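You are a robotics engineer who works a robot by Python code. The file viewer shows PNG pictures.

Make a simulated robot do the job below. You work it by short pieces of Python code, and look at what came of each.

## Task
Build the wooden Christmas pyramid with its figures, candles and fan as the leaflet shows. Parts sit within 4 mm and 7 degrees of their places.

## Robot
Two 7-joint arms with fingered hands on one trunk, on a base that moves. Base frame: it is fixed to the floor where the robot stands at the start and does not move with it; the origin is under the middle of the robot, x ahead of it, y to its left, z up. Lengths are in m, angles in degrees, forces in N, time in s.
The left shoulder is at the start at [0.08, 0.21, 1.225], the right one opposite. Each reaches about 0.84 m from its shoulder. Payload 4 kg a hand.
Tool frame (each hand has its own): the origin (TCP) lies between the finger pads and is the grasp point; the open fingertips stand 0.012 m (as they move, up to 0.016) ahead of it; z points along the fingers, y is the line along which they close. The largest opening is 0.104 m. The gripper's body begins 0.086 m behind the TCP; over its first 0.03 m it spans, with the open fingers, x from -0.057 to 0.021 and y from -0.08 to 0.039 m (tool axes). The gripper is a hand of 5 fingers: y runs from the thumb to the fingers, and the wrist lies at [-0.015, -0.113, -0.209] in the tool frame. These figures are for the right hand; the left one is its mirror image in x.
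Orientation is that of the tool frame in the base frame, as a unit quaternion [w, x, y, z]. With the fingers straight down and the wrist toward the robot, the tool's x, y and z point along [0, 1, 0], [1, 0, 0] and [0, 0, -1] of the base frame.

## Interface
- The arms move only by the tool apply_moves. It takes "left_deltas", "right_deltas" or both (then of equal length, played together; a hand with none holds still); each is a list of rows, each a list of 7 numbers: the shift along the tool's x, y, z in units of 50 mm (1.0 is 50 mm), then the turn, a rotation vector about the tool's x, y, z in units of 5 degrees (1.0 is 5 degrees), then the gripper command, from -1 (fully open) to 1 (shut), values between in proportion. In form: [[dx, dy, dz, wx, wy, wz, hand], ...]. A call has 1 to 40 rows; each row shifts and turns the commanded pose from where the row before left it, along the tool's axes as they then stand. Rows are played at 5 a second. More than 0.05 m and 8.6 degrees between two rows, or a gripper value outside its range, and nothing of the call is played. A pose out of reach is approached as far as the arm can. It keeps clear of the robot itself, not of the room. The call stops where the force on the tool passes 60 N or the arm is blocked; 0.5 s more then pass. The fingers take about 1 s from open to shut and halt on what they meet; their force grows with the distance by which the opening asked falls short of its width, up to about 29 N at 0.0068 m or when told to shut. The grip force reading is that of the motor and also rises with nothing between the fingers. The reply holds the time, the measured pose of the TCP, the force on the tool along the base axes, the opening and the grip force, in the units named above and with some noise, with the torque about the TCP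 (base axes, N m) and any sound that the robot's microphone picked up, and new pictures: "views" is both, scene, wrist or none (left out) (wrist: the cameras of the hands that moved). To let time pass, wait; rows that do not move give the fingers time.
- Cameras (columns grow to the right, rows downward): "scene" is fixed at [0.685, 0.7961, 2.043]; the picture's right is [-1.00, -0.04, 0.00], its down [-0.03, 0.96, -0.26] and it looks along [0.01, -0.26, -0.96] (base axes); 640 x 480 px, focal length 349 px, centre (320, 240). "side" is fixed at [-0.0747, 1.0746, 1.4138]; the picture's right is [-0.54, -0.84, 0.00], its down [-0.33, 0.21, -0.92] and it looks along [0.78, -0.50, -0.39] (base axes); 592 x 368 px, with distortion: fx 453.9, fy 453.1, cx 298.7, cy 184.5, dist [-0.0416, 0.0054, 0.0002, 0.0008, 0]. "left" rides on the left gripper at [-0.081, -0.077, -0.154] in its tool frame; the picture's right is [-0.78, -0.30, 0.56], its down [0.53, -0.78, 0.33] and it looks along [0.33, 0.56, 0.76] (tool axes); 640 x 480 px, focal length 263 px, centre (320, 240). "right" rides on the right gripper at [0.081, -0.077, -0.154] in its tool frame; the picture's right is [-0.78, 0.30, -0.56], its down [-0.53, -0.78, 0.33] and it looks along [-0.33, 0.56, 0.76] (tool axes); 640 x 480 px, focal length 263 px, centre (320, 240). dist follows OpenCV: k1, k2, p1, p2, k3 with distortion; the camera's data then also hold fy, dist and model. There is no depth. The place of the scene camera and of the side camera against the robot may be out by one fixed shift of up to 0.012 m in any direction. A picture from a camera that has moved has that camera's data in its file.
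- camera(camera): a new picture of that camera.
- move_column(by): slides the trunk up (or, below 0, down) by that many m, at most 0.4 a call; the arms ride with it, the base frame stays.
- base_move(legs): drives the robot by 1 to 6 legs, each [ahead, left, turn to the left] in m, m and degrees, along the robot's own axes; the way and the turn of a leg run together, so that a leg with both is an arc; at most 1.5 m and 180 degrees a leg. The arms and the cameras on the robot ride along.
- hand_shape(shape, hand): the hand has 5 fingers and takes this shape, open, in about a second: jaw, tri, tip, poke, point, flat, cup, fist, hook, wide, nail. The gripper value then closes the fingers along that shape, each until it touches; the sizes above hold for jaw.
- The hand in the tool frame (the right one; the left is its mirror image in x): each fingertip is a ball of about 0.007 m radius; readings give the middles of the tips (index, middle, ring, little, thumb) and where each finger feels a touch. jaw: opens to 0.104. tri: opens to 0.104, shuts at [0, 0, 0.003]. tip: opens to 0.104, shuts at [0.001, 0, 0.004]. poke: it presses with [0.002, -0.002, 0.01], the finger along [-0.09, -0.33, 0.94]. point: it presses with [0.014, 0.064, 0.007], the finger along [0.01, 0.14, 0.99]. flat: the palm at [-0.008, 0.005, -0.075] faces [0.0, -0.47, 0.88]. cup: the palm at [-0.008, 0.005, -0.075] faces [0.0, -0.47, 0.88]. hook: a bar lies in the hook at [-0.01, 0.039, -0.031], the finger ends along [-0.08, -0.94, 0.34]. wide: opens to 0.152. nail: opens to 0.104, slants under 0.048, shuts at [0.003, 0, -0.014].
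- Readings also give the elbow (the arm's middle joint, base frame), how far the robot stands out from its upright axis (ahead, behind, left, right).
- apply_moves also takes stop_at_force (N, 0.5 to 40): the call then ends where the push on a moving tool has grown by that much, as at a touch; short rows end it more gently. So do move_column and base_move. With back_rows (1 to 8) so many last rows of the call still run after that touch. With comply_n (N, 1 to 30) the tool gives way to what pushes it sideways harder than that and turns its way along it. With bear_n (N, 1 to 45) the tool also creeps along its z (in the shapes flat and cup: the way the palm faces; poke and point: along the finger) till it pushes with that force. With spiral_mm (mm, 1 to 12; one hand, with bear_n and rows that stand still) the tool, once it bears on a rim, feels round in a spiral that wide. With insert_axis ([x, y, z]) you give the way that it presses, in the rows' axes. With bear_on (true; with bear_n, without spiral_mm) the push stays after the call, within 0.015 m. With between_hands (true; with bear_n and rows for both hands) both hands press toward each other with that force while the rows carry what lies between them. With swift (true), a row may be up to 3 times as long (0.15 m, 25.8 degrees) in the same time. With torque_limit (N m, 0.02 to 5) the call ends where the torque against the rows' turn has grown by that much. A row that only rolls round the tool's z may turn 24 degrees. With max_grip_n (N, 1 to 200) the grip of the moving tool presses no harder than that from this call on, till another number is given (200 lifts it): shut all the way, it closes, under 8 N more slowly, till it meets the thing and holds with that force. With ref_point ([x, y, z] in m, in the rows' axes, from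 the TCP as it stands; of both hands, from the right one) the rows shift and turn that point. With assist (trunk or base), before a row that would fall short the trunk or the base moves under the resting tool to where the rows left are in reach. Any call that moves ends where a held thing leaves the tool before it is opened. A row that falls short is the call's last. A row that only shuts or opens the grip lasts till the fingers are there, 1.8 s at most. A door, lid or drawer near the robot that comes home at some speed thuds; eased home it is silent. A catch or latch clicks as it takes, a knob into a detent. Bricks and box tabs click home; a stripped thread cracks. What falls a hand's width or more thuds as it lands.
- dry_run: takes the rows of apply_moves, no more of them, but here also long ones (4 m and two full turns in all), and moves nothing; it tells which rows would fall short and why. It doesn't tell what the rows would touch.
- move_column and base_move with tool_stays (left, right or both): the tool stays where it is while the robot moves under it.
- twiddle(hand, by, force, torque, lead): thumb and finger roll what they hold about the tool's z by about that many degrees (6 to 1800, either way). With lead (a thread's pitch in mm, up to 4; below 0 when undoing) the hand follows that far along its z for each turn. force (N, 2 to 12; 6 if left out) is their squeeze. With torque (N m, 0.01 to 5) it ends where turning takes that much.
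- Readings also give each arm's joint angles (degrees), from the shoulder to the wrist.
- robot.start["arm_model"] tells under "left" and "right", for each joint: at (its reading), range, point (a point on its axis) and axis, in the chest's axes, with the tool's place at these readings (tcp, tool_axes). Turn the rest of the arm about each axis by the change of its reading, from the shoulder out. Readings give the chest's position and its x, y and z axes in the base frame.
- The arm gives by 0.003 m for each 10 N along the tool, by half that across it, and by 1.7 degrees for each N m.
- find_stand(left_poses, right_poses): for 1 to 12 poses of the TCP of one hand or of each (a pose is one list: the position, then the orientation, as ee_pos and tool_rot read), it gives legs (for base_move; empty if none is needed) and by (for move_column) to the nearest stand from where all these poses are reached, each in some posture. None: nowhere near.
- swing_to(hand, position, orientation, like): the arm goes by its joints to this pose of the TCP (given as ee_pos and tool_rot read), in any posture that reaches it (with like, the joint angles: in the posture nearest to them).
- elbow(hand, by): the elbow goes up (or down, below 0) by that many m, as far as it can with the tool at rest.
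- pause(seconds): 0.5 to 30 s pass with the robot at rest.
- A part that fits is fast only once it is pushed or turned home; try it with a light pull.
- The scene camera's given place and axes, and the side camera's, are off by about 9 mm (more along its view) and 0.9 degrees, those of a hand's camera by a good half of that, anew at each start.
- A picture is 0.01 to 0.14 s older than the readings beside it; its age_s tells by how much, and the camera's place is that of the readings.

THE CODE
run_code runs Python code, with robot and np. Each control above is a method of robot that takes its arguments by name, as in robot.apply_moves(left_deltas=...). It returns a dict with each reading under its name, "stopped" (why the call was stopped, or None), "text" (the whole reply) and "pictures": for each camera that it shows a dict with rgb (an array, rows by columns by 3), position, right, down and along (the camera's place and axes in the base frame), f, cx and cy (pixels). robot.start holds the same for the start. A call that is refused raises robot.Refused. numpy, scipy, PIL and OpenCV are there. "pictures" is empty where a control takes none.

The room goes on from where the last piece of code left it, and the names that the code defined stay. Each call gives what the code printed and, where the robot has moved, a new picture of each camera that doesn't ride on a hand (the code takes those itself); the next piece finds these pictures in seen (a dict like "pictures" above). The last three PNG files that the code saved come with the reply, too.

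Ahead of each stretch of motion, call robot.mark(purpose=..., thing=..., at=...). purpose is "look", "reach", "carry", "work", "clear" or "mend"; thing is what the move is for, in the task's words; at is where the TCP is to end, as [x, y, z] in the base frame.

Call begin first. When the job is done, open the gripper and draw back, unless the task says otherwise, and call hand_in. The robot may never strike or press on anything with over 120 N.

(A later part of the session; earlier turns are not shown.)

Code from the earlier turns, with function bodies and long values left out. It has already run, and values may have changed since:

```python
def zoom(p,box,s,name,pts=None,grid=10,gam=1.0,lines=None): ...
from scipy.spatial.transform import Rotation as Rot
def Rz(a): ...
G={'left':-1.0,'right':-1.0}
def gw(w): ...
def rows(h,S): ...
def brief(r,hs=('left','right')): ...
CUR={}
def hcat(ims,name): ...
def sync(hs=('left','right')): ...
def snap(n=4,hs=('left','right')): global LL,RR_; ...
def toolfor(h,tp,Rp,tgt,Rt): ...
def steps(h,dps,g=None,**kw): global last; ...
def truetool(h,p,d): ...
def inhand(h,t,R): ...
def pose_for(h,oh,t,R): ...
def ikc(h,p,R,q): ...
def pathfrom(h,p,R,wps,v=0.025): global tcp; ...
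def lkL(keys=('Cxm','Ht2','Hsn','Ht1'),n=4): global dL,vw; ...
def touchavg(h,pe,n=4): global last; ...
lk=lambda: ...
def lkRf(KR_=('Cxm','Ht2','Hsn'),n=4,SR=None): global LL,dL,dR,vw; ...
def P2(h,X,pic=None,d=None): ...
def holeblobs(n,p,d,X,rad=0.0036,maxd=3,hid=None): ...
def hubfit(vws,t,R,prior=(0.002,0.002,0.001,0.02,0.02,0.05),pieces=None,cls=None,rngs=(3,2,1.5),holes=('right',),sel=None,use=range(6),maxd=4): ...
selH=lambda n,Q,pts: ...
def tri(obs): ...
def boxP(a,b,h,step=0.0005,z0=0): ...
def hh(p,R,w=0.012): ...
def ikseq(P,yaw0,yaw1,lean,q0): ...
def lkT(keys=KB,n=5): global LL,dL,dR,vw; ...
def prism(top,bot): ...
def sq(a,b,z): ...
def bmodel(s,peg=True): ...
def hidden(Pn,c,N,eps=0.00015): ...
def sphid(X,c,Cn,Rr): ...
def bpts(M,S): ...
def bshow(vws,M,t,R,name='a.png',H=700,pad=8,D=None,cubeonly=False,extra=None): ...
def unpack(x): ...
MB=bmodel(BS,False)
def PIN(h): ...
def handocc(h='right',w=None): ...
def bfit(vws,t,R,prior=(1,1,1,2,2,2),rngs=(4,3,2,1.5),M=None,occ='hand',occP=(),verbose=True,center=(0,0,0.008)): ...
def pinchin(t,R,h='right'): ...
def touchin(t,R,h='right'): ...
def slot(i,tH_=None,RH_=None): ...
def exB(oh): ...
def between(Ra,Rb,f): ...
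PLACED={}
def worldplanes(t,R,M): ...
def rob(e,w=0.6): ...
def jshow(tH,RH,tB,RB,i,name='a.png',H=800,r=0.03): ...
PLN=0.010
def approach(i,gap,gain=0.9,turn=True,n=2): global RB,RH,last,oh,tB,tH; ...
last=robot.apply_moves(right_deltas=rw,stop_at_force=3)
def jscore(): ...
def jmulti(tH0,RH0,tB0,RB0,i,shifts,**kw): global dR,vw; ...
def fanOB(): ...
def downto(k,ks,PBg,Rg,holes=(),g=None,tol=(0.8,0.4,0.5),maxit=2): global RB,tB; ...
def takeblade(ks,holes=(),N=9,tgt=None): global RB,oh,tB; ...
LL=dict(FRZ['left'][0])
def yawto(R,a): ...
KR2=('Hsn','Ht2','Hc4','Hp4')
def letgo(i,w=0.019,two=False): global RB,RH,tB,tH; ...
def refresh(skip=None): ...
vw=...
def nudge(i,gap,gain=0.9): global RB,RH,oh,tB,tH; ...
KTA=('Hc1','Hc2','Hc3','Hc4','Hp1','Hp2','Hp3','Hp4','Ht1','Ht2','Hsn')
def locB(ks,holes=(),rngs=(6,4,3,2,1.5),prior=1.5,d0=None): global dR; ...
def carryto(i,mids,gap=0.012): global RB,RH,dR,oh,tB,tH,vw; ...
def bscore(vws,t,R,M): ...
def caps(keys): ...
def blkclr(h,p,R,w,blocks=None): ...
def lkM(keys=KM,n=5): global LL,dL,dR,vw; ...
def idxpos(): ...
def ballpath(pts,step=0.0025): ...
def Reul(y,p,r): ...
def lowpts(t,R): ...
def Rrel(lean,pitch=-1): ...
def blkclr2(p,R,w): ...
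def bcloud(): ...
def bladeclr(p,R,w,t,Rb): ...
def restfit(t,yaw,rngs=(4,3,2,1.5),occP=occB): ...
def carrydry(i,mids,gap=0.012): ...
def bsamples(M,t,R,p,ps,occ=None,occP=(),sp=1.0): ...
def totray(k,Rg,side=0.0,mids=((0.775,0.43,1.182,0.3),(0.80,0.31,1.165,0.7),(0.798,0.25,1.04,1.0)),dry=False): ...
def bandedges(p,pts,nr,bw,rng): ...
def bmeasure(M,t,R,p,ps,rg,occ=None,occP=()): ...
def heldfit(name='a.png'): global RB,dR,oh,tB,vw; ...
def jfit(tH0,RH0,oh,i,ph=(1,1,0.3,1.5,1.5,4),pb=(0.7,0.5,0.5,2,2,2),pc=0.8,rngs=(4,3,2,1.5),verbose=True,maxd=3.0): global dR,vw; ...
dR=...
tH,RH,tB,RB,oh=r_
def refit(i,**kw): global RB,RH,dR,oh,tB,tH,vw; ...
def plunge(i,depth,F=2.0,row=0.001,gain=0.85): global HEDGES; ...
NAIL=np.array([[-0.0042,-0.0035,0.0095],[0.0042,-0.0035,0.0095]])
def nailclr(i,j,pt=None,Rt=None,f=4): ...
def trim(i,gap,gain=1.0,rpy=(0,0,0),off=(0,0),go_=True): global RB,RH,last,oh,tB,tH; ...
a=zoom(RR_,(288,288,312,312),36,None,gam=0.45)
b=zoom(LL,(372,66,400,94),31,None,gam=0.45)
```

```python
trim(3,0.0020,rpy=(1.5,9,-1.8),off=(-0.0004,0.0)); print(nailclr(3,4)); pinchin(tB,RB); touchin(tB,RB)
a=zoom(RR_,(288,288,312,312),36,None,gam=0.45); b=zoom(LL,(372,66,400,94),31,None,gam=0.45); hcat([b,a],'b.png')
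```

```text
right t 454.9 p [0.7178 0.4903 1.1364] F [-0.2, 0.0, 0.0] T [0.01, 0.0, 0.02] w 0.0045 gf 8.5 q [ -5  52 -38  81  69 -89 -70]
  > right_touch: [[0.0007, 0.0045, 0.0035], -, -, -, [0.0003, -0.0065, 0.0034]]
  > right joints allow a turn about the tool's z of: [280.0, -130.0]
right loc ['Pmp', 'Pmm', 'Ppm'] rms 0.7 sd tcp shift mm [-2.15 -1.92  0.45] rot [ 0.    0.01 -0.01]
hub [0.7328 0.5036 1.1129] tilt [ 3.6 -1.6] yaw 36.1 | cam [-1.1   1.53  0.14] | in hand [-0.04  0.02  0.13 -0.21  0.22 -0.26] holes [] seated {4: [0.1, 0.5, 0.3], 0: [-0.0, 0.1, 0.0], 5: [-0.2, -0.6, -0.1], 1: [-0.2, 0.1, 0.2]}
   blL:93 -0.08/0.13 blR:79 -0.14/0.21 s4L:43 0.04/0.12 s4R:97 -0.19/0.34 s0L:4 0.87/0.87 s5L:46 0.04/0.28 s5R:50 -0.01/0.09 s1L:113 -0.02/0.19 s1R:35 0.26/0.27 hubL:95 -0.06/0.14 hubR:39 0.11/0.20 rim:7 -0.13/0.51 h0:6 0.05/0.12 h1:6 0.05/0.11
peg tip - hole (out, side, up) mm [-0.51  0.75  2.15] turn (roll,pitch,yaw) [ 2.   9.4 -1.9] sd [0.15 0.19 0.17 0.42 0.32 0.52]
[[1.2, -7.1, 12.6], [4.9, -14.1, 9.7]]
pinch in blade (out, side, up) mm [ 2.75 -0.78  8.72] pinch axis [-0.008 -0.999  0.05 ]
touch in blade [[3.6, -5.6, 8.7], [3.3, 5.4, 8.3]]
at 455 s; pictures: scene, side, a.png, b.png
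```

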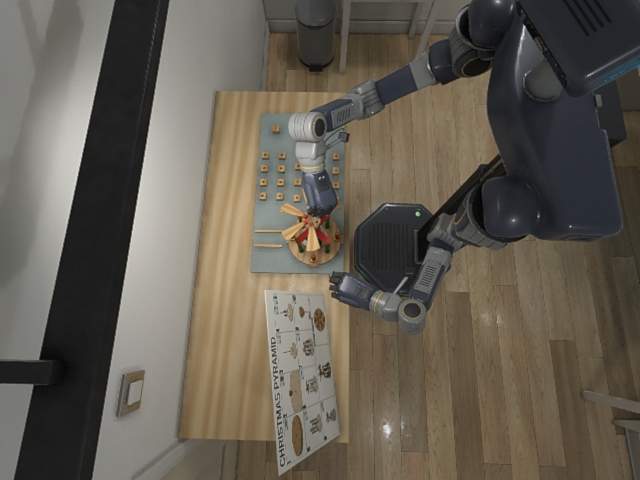

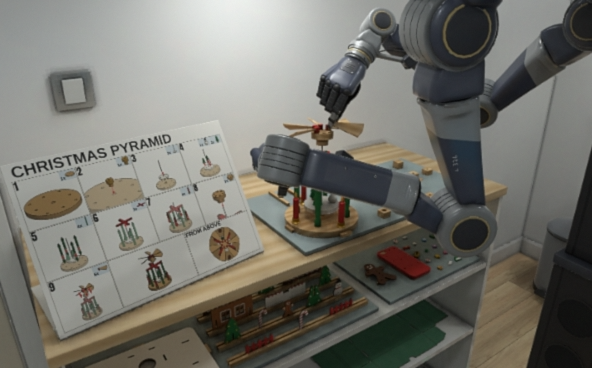

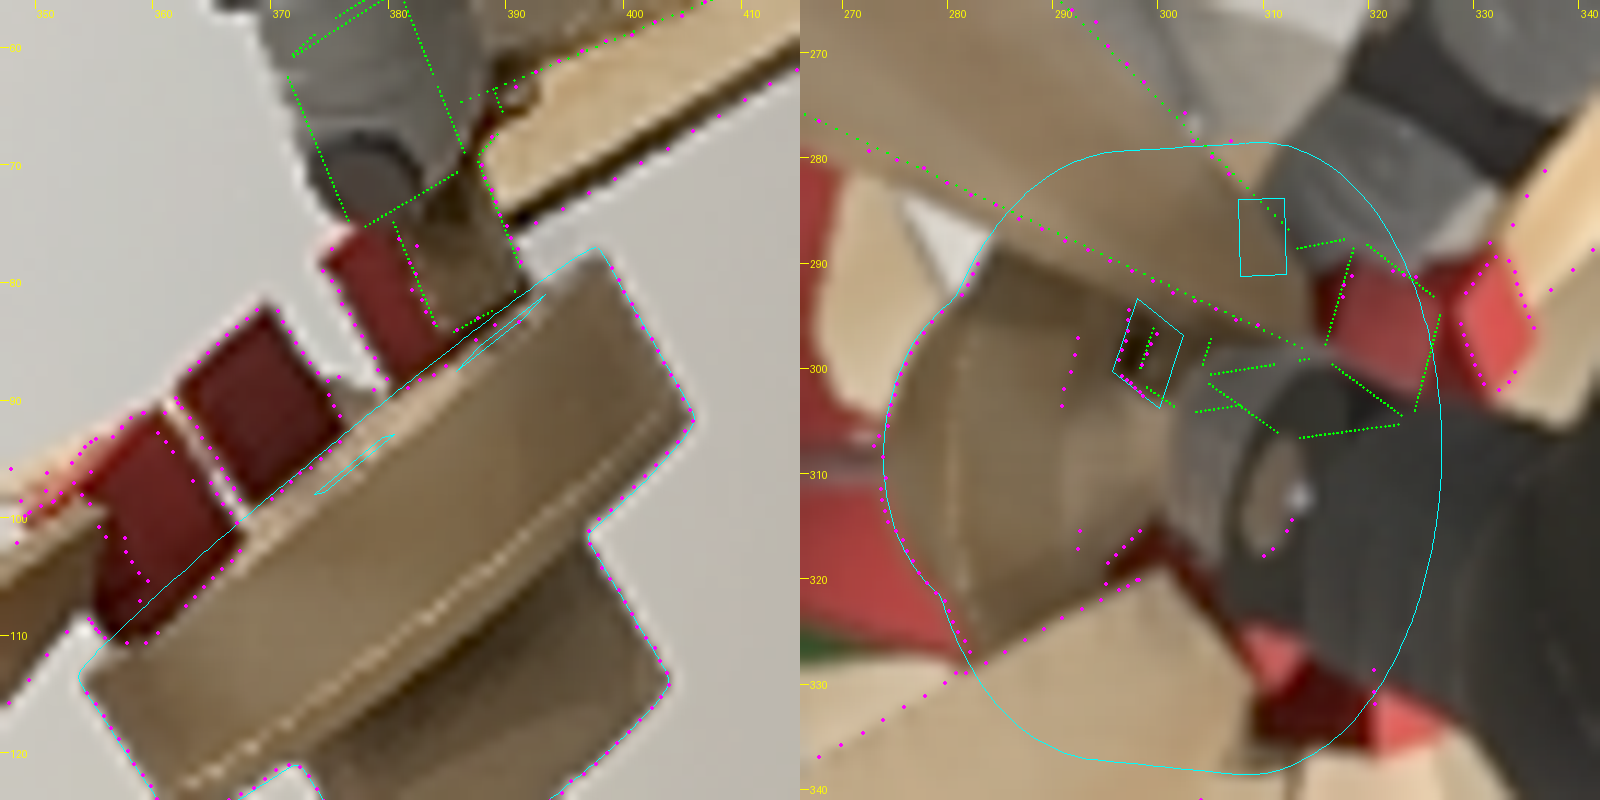

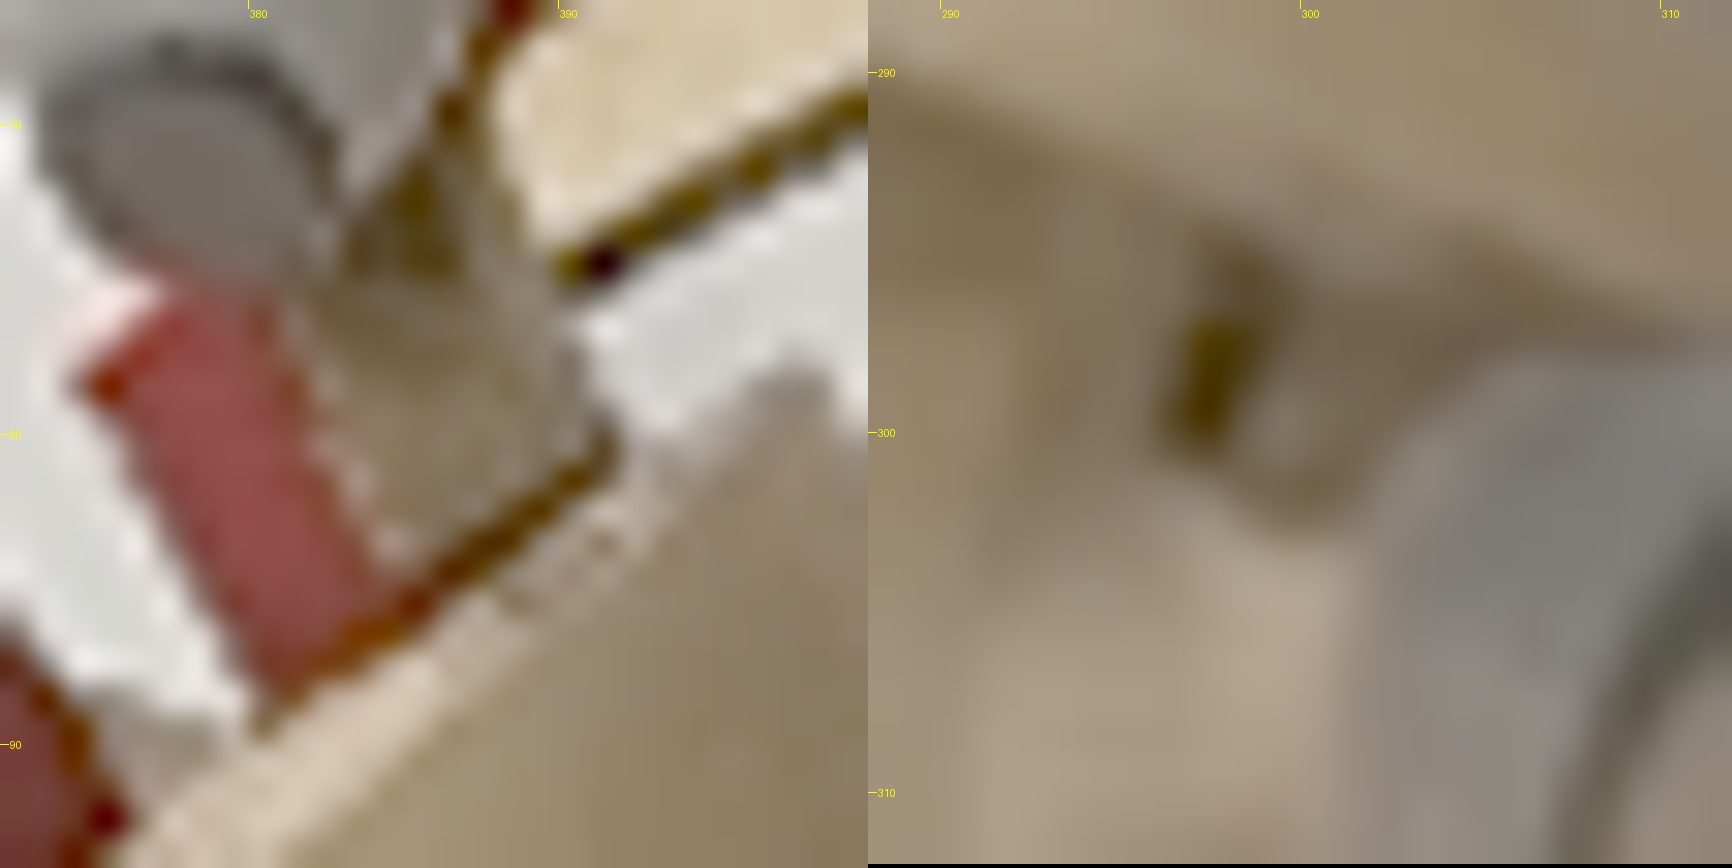

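```python
ts,Rs=slot(3)
D_=np.array([[0.1,-0.8,-0.5],[0,0,-0.6],[0.15,0,-0.6],[0.2,0,-0.6],[0,0,-0.7],[0,0,-0.8],[0,0,-0.8]])/1000
r=steps('right',[Rs@d for d in D_],stop_at_force=2); HEDGES=[]
lkRf(KR2,8); refit(3,ph=(1,1,0.3,2,2,2),pb=(0.4,0.4,0.5,2,2,2)); print(nailclr(3,4)); pinchin(tB,RB); touchin(tB,RB)
a=zoom(RR_,(288,288,312,312),36,None,gam=0.45); b=zoom(LL,(372,66,400,94),31,None,gam=0.45); hcat([b,a],'b.png')
```

```text
right t 456.8 p [0.7166 0.4897 1.1317] F [-0.5, -1.4, 1.3] T [0.0, 0.01, 0.0] w 0.0045 gf 8.2 q [ -5  51 -39  81  68 -89 -71]
  > right_touch: [[0.001, 0.0039, 0.004], -, -, -, [0.0002, -0.0063, 0.0031]]
  > right joints allow a turn about the tool's z of: [280.0, -130.0]
right loc ['Pmp', 'Pmm', 'Ppm'] rms 0.8 sd tcp shift mm [-1.48 -0.38  0.7 ] rot [ 0.    0.01 -0.02]
hub [0.7327 0.5036 1.113 ] tilt [ 3.7 -1.3] yaw 36.1 | cam [-1.61  1.5  -0.  ] | in hand [ 0.1   0.03 -0.09  0.1   0.23  0.13] holes [] seated {4: [0.6, -0.1, 0.0], 0: [-0.0, 0.0, 0.0], 5: [0.0, -0.7, -0.2], 1: [-0.1, -0.1, -0.0]}
   blL:90 -0.11/0.14 blR:75 -0.21/0.23 s4L:26 0.11/0.18 s4R:95 -0.22/0.25 s0L:3 0.72/0.72 s5L:54 0.13/0.25 s5R:48 -0.05/0.17 s1L:112 -0.03/0.18 s1R:51 0.26/0.38 hubL:94 -0.07/0.14 hubR:38 0.08/0.14 rim:16 -0.12/0.13
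peg tip - hole (out, side, up) mm [-0.36 -0.22 -2.69] turn (roll,pitch,yaw) [ 1.9  9.7 -1.7] sd [0.17 0.33 0.21 0.46 0.37 0.66]
[[0.8, -7.6, 7.8], [4.5, -14.5, 5.0]]
pinch in blade (out, side, up) mm [ 2.64 -0.81  8.8 ] pinch axis [-0.011 -0.999  0.052]
touch in blade [[3.6, -5.1, 8.2], [3.2, 5.2, 8.7]]
at 457 s; pictures: scene, side, a.png, b.png
```

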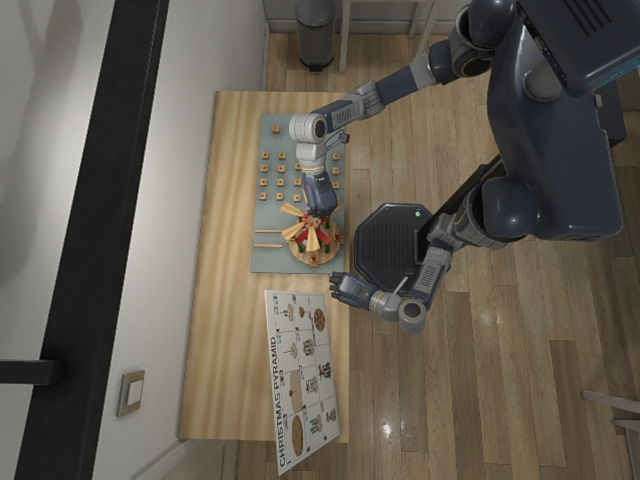

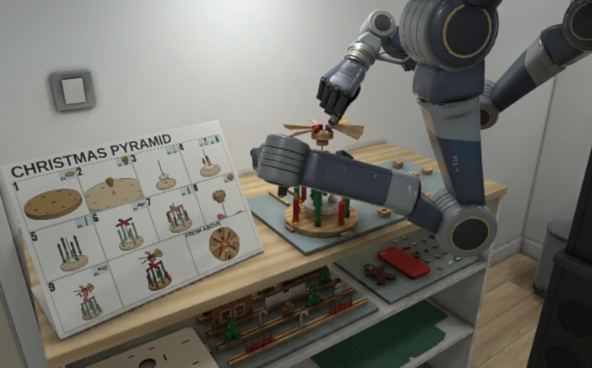

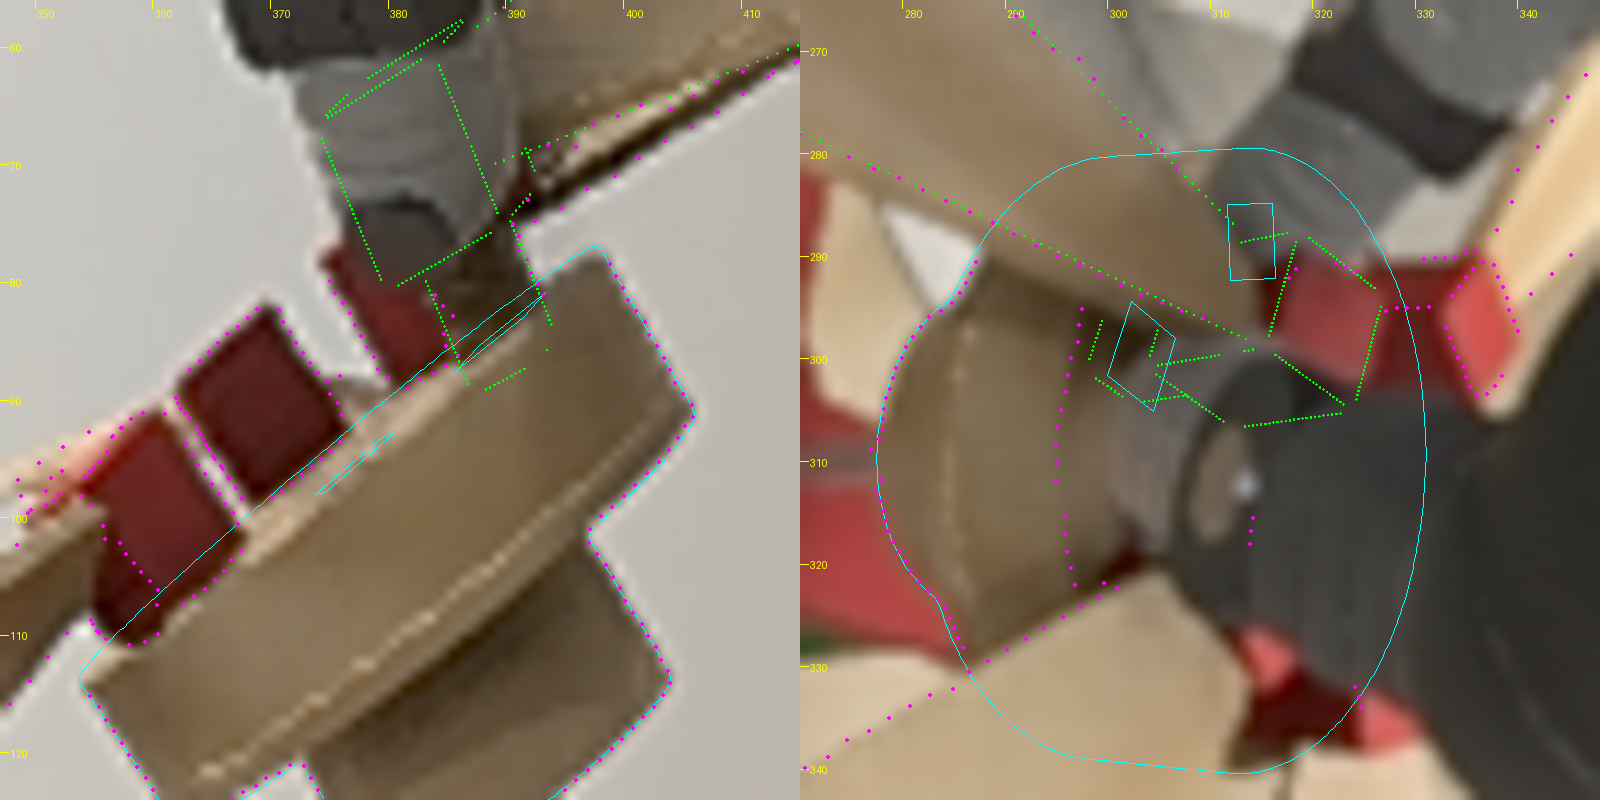

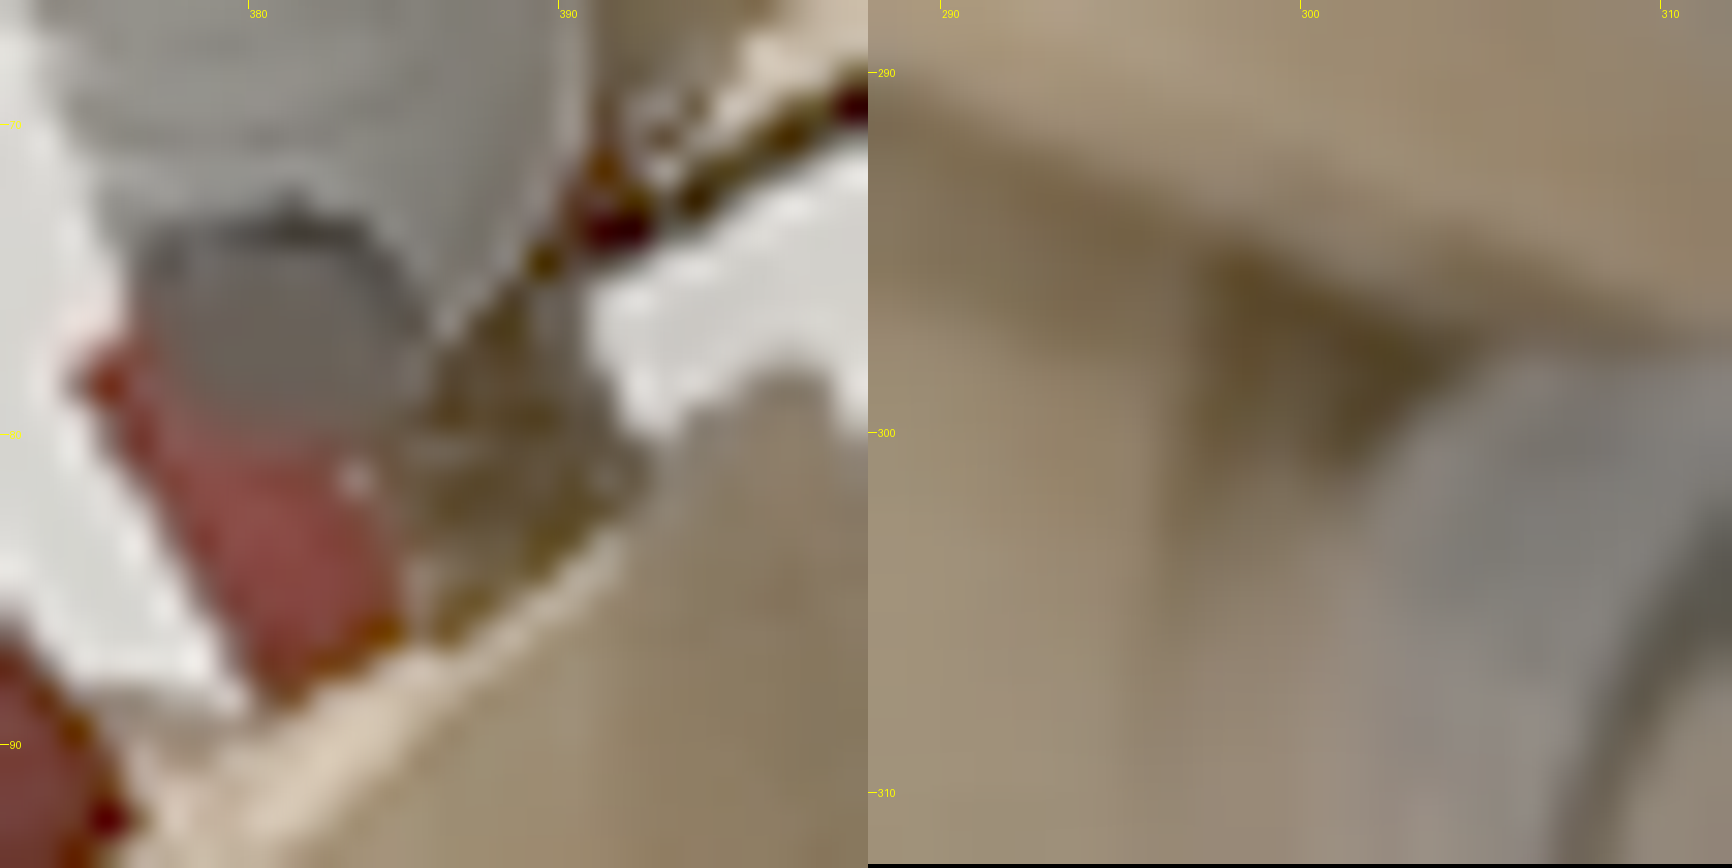

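```python
def screw(i,L,F=2.5):
    """L: rows of (out,side,up mm, roll,pitch,yaw) of the peg tip in the slot frame"""
    global last
    ts,Rs=slot(i); sync(); S=[]
    for l in L:
        Rt=Rs@Rot.from_rotvec(np.radians(l[3:])).as_matrix(); S.append((*toolfor('right',tB,RB,ts+Rs@np.array(l[:3])/1000+PLN*Rt[:,2],Rt),G['right']))
    last=robot.apply_moves(right_deltas=rows('right',S),stop_at_force=F); sync(); brief(last,['right'])
    lkRf(KR2,6); refit(i,ph=(1,1,0.3,2,2,2),pb=(0.4,0.4,0.5,2,3,2)); pinchin(tB,RB); touchin(tB,RB)
screw(3,[(-0.33,-0.2,-2.8,1.8,7.8,-1.7),(-0.3,-0.18,-3.2,1.7,6.0,-1.7),(-0.28,-0.15,-3.9,1.6,4.7,-1.7),(-0.26,-0.12,-4.8,1.5,3.8,-1.7),(-0.25,-0.1,-5.7,1.4,3.3,-1.7),(-0.25,-0.08,-6.6,1.3,3.0,-1.7)]); print(nailclr(3,4))
```

```text
right t 458.4 p [0.7179 0.492  1.1284] F [0.1, -0.1, -0.2] T [0.0, 0.06, 0.0] w 0.0045 gf 8.7 q [ -7  55 -38  74  71 -92 -69]
  > right_touch: [[0.001, 0.0038, 0.0037], -, -, -, [-0.0004, -0.0061, 0.0032]]
  > right joints allow a turn about the tool's z of: [270.0, -120.0]
right loc ['Pmp', 'Pmm', 'Ppm'] rms 1.1 sd tcp shift mm [-1.51 -1.31  0.7 ] rot [ 0.    0.01 -0.01]
hub [0.7326 0.5039 1.113 ] tilt [ 3.6 -1.4] yaw 36.0 | cam [-1.42  1.96 -0.19] | in hand [ 0.09 -0.01 -0.06  0.06 -0.32  0.02] holes [] seated {4: [0.2, -0.4, -0.0], 0: [-0.0, 0.1, 0.0], 5: [0.2, -0.7, -0.3], 1: [-0.1, -0.2, 0.1]}
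   blL:80 -0.12/0.14 blR:80 -0.12/0.14 s4L:12 0.12/0.24 s4R:91 -0.33/0.33 s0L:3 0.63/0.63 s5L:55 0.07/0.29 s5R:52 -0.18/0.35 s1L:114 0.01/0.14 s1R:49 0.18/0.27 hubL:94 -0.10/0.12 hubR:38 0.08/0.28 rim:17 0.13/0.13
peg tip - hole (out, side, up) mm [-0.08 -0.7  -6.85] turn (roll,pitch,yaw) [ 1.1  2.8 -1.5] sd [0.19 0.34 0.22 0.46 0.37 0.66]
pinch in blade (out, side, up) mm [ 2.55 -0.8   8.86] pinch axis [-0.011 -0.999  0.053]
touch in blade [[3.6, -4.9, 8.5], [2.5, 5.0, 8.8]]
[[0.2, -6.9, 3.3], [4.1, -14.1, 1.3]]
at 458 s; pictures: scene, side, a.png
```

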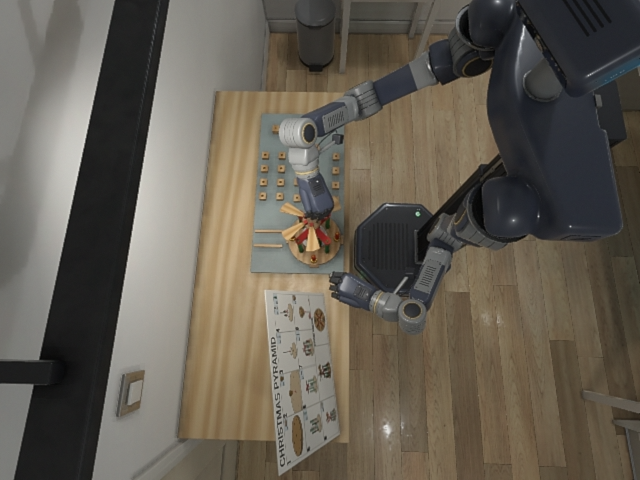

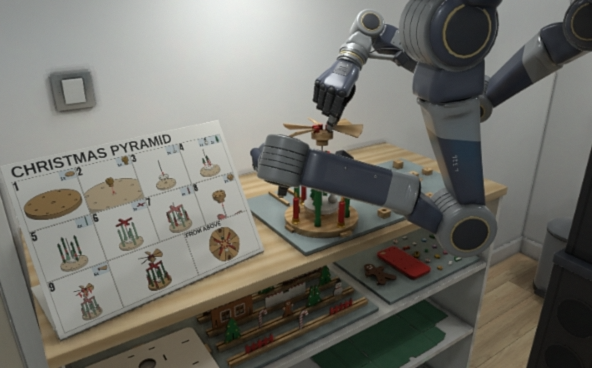

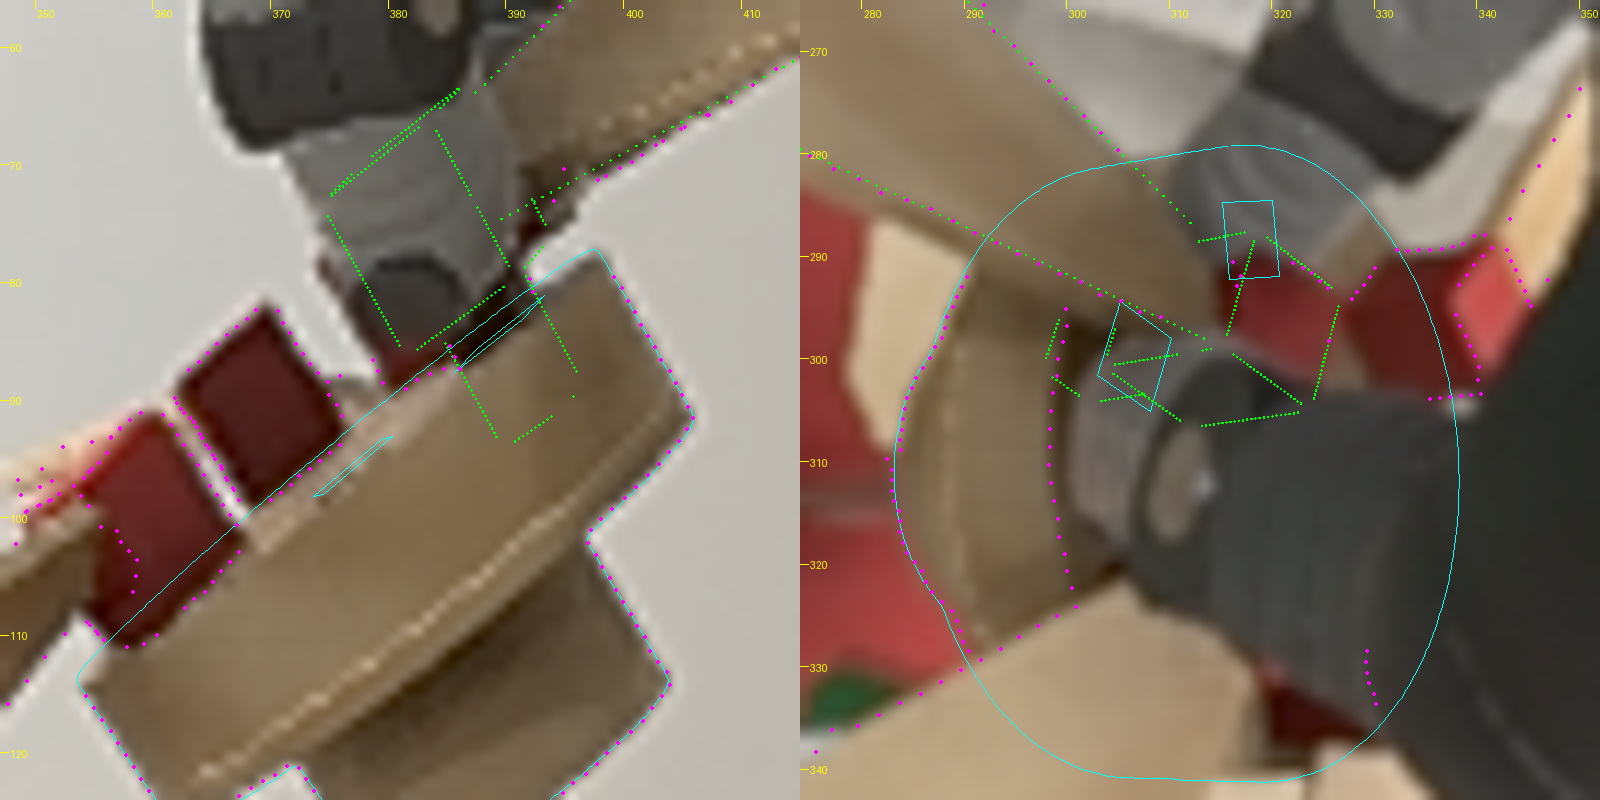

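```python
screw(3,[(-0.1,-0.68,-7.8,1.0,2.6,-1.5),(-0.12,-0.66,-8.7,1.0,2.4,-1.5),(-0.14,-0.64,-9.5,0.9,2.2,-1.5),(-0.15,-0.62,-10.2,0.9,2.0,-1.5),(-0.15,-0.62,-10.8,0.9,2.0,-1.5)]); print(nailclr(3,4))
```

```text
right t 459.8 p [0.7187 0.4932 1.1257] F [0.8, -0.2, 0.9] T [-0.04, -0.01, 0.02] w 0.0044 gf 8.6 q [ -7  55 -38  73  72 -92 -69]
  > right_touch: [[0.0013, 0.0041, 0.0041], -, -, -, [-0.0002, -0.0065, 0.003]]
  > right joints allow a turn about the tool's z of: [270.0, -110.0]
right loc ['Pmp', 'Pmm', 'Ppm'] rms 0.9 sd tcp shift mm [-1.56 -3.    0.12] rot [-0.    0.01 -0.01]
hub [0.7331 0.5044 1.113 ] tilt [ 2.5 -2.4] yaw 37.7 | cam [-1.62  2.51  0.05] | in hand [-0.36  0.08  0.17  0.38  1.7   1.66] holes [] seated {4: [0.4, 0.1, 0.5], 0: [0.0, -0.0, 0.0], 5: [-0.0, -0.7, -0.0], 1: [0.0, -0.1, 0.2]}
   blL:78 -0.11/0.14 blR:85 -0.12/0.12 s4L:6 0.18/0.18 s4R:89 -0.53/0.53 s0L:11 0.19/0.70 s5L:45 0.06/0.28 s5R:43 -0.22/0.30 s1L:103 -0.07/0.22 s1R:50 0.25/0.36 hubL:94 -0.08/0.13 hubR:37 0.20/0.29 rim:5 0.09/0.35
peg tip - hole (out, side, up) mm [-0.19 -0.54 -9.23] turn (roll,pitch,yaw) [ 1.6  1.8 -1.5] sd [0.2  0.36 0.21 0.49 0.38 0.66]
pinch in blade (out, side, up) mm [ 2.86 -0.87  8.7 ] pinch axis [-0.042 -0.997  0.059]
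touch in blade [[4.0, -5.4, 8.0], [3.2, 5.3, 8.7]]
[[0.6, -7.4, 0.6], [4.2, -14.9, -1.0]]
at 460 s; pictures: scene, side, a.png
```

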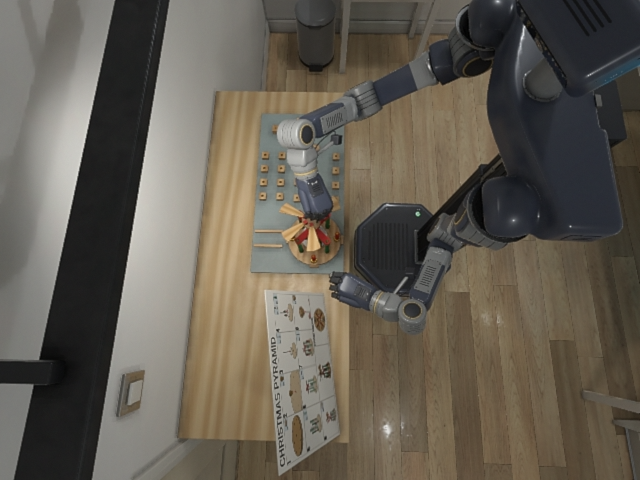

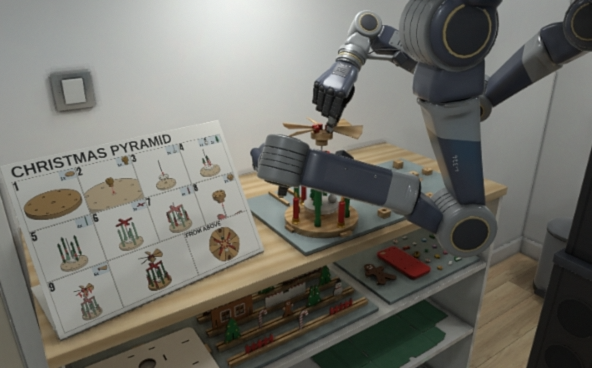

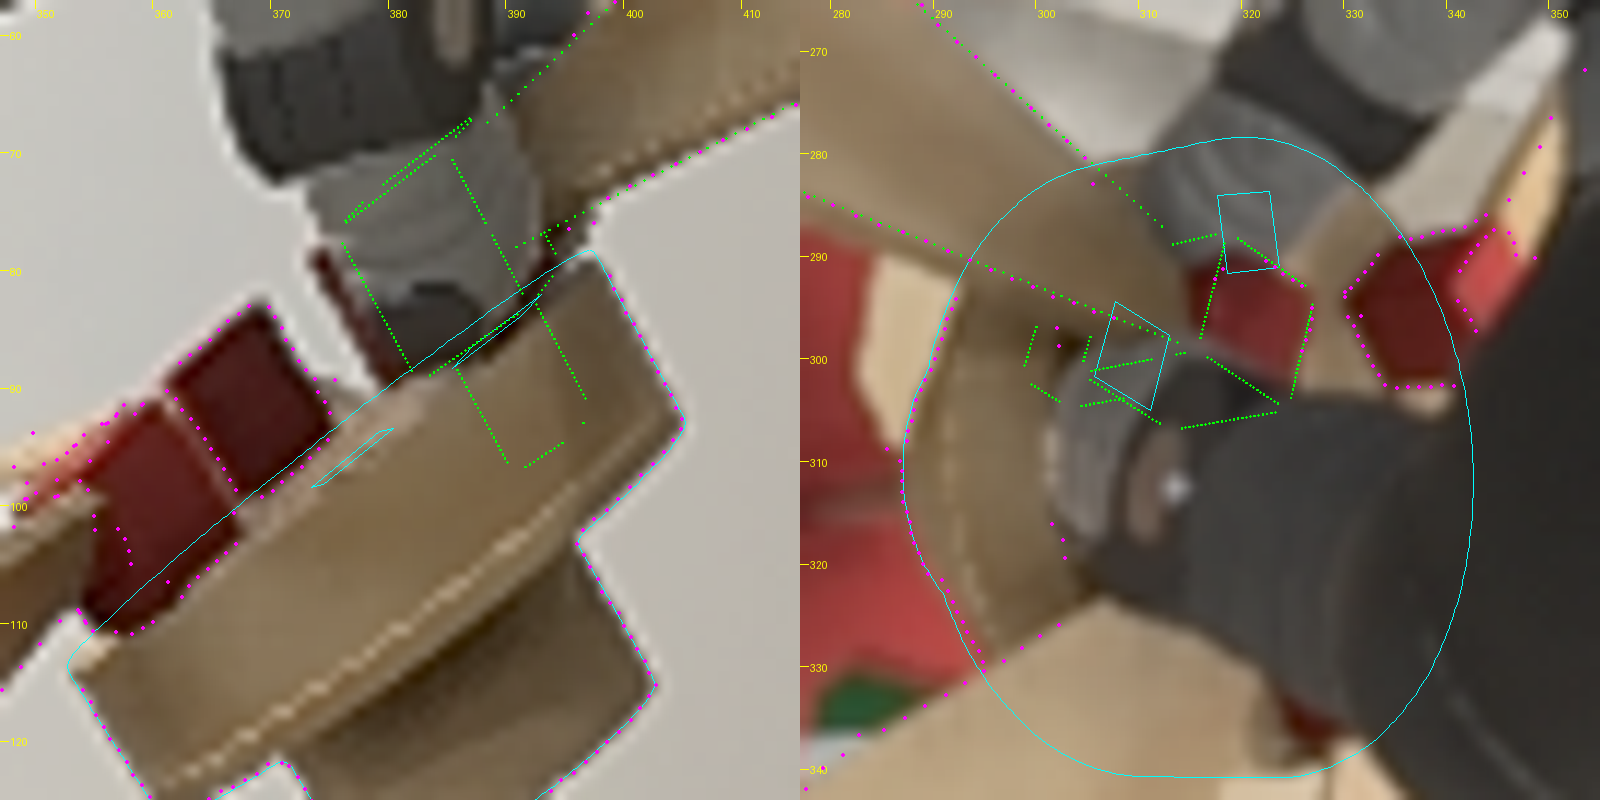

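```python
def letgo(i,w=0.016):
    global tH,RH,tB,RB,oh
    out=RB[:,0].copy(); up=RH[:,2].copy(); sync()
    robot.mark(purpose='clear',thing='blade',at=(CUR['right'][0]+out*0.006+[0,0,0.04]).round(4).tolist())
    steps('right',[out*0.0008+up*0.0003,out*0.0012+up*0.0004],g=gw(0.0115))
    steps('right',[out*0.0015+up*0.0008]*2,g=gw(w))
    lkRf(KR2,5); ts,Rs=slot(i); oh=inhand('right',ts+Rs[:,2]*0.0005,Rs@Rot.from_rotvec([0,0.05,0]).as_matrix())
    refit(i,ph=(1.5,1.5,0.3,3,3,3),pb=(2,2,1,3,3,4),rngs=(5,4,3,2,1.5)); pinchin(tB,RB)
    PLACED[i]=(tB,RB); refresh()
letgo(3)
```

```text
right t 461.4 p [0.7165 0.4894 1.1255] F [1.3, -0.2, 0.5] T [-0.01, 0.0, 0.01] w 0.0103 gf 0.0 q [ -7  55 -38  73  72 -92 -69]
  > right joints allow a turn about the tool's z of: [270.0, -110.0]
right t 462.3 p [0.7157 0.4873 1.127 ] F [0.4, -0.4, 0.8] T [0.02, 0.04, 0.02] w 0.0149 gf 0.1 q [ -7  55 -38  74  72 -92 -69]
  > right joints allow a turn about the tool's z of: [150.0, -120.0]
right loc ['Pmp', 'Pmm', 'Ppm'] rms 0.7 sd tcp shift mm [-2.51  0.03  0.7 ] rot [ 0.    0.01 -0.01]
hub [0.7317 0.5032 1.1129] tilt [ 2.3 -2.6] yaw 37.8 | cam [-1.39  2.39 -0.57] | in hand [ 2.44  2.1   1.03  3.04  0.73 -0.12] holes [] seated {4: [0.1, -0.1, 0.1], 0: [0.1, -0.2, -0.1], 5: [0.1, -0.6, -0.2], 1: [0.1, 0.1, 0.4]}
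   blL:89 -0.07/0.10 blR:100 -0.04/0.13 s4L:11 0.15/0.16 s4R:84 -0.51/0.53 s0L:28 0.12/0.35 s5L:46 0.09/0.21 s5R:43 -0.21/0.23 s1L:103 -0.09/0.33 s1R:36 0.40/0.43 hubL:96 -0.08/0.14 hubR:37 0.08/0.29 rim:2 -0.13/0.13
peg tip - hole (out, side, up) mm [-0.35  0.22 -9.15] turn (roll,pitch,yaw) [ 3.   3.3 -0.4] sd [0.19 0.38 0.2  0.48 0.36 0.68]
pinch in blade (out, side, up) mm [ 5.36 -1.27 10.26] pinch axis [-0.069 -0.994  0.082]
at 462 s; pictures: scene, side, a.png
```

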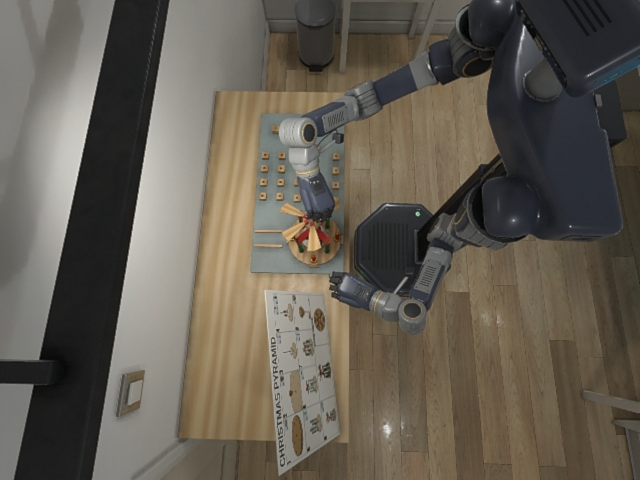

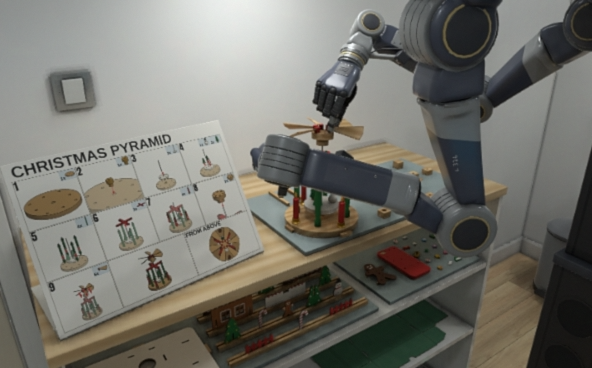

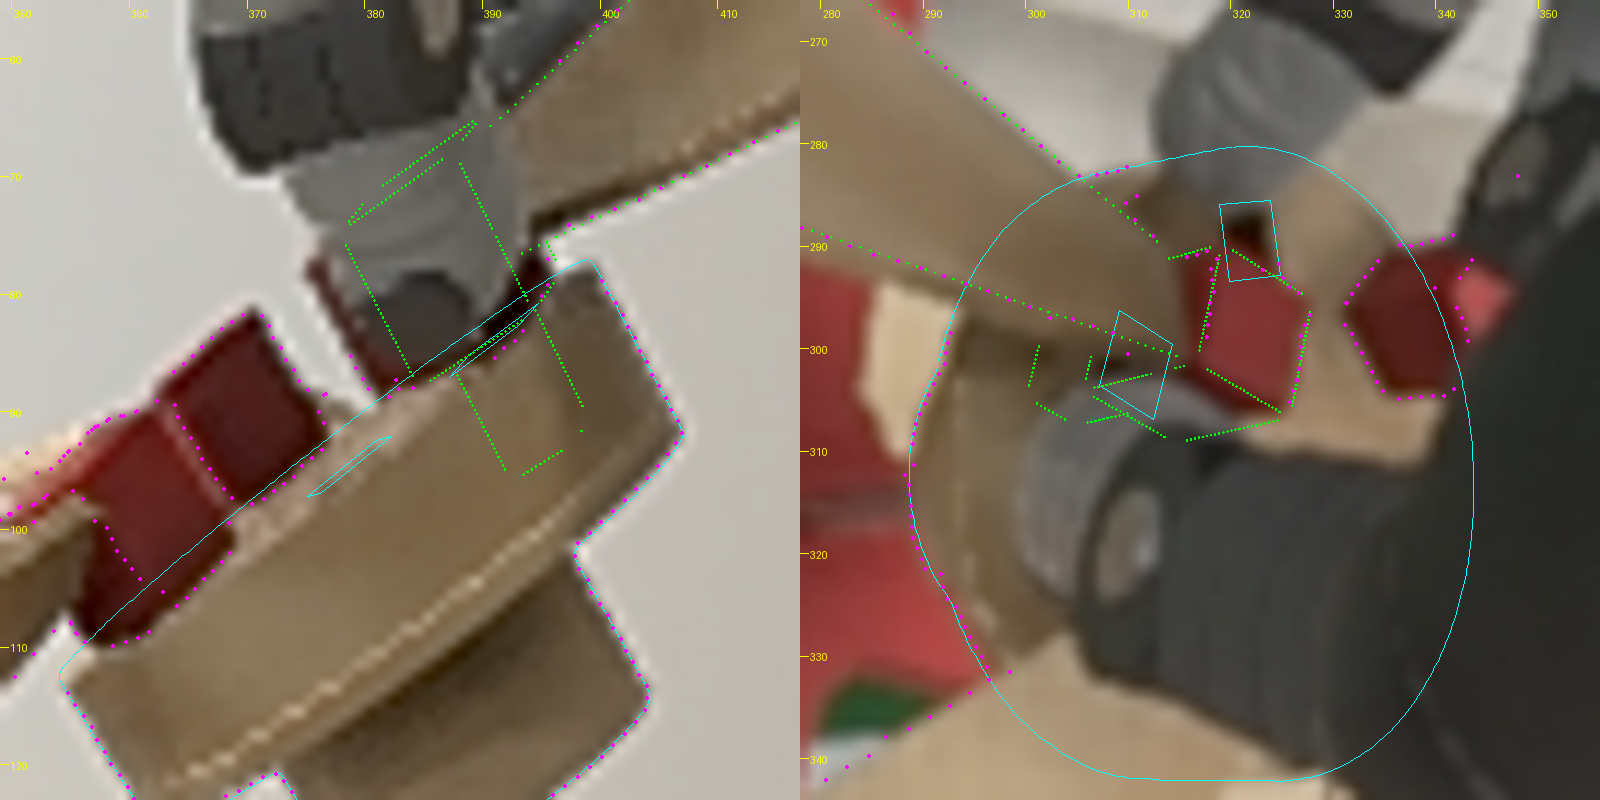

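```python
LN=-3; PBg=np.array([0.0032,-0.0006,0.0087]); Rg=Rz(181.1)@Rrel(LN,-1.1)
mids3=((0.755,0.42,1.18,0.3),(0.795,0.29,1.16,0.7),(0.799,0.195,1.04,1.0))
totray('k3',Rg,side=0.0006,mids=mids3,dry=True)
```

```text
16 rows; every row is in reach
right fingertips at the last pose, as now bent (base frame): [[0.796, 0.197, 0.943], [0.804, 0.177, 0.994], [0.819, 0.173, 1.004], [0.83, 0.173, 1.011], [0.798, 0.166, 0.944]]
right [(8, 'bl4+0'), (30, 'bl3+1'), (34, 'bl4+1'), (39, 'bl4+1'), (37, 'bl4+1'), (51, 'bl4+1'), (75, 'bl4+1'), (99, 'bl4+1'), (107, 'bl4+1'), (119, 'bl4+1'), (135, 'bl4+1'), (150, 'bl4+0'), (163, 'bl4+0'), (172, 'bl4+0'), (186, 'bl4+0'), (194, 'bl4+0')]
0.13250891466949974
at 462 s; pictures: scene, side
```

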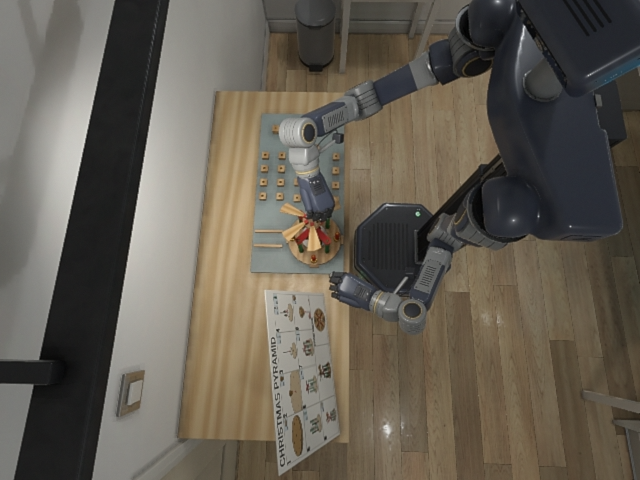

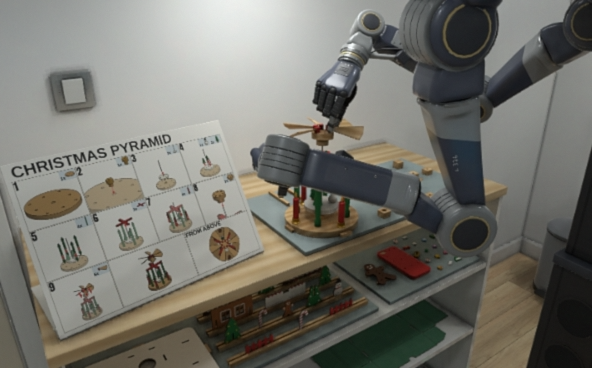

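```python
totray('k3',Rg,side=0.0006,mids=mids3)
snap(5,('right',)); tB,RB=locB(['k3'],KTA); pinchin(tB,RB); bshow(vw[1:],MB,tB,RB,pad=40)
```

```text
right t 463.6 p [0.7165 0.4864 1.1678] F [-0.2, -0.5, -0.8] T [0.0, 0.01, 0.0] w 0.015 gf 0.0 q [ -8  59 -36  75  74 -96 -65]
  > right joints allow a turn about the tool's z of: [140.0, -120.0]
right t 467.6 p [0.7978 0.1792 0.9453] F [-0.1, -0.4, -0.4] T [0.0, 0.0, 0.02] w 0.0184 gf 0.0 q [ 30  38 -36  63  59 -91 -89]
  > right joints allow a turn about the tool's z of: [270.0, -100.0]
locB shift [-0.97 -0.12  1.05] sd [0.11 0.28 0.39] n [105] ['Ht1', 'Ht2', 'Hsn'] turns [-0.3  0.4  0.1]
pinch in blade (out, side, up) mm [ 2.07 -0.15 35.22] pinch axis [-0.002 -1.     0.013]
at 468 s; pictures: scene, side, a.png
```

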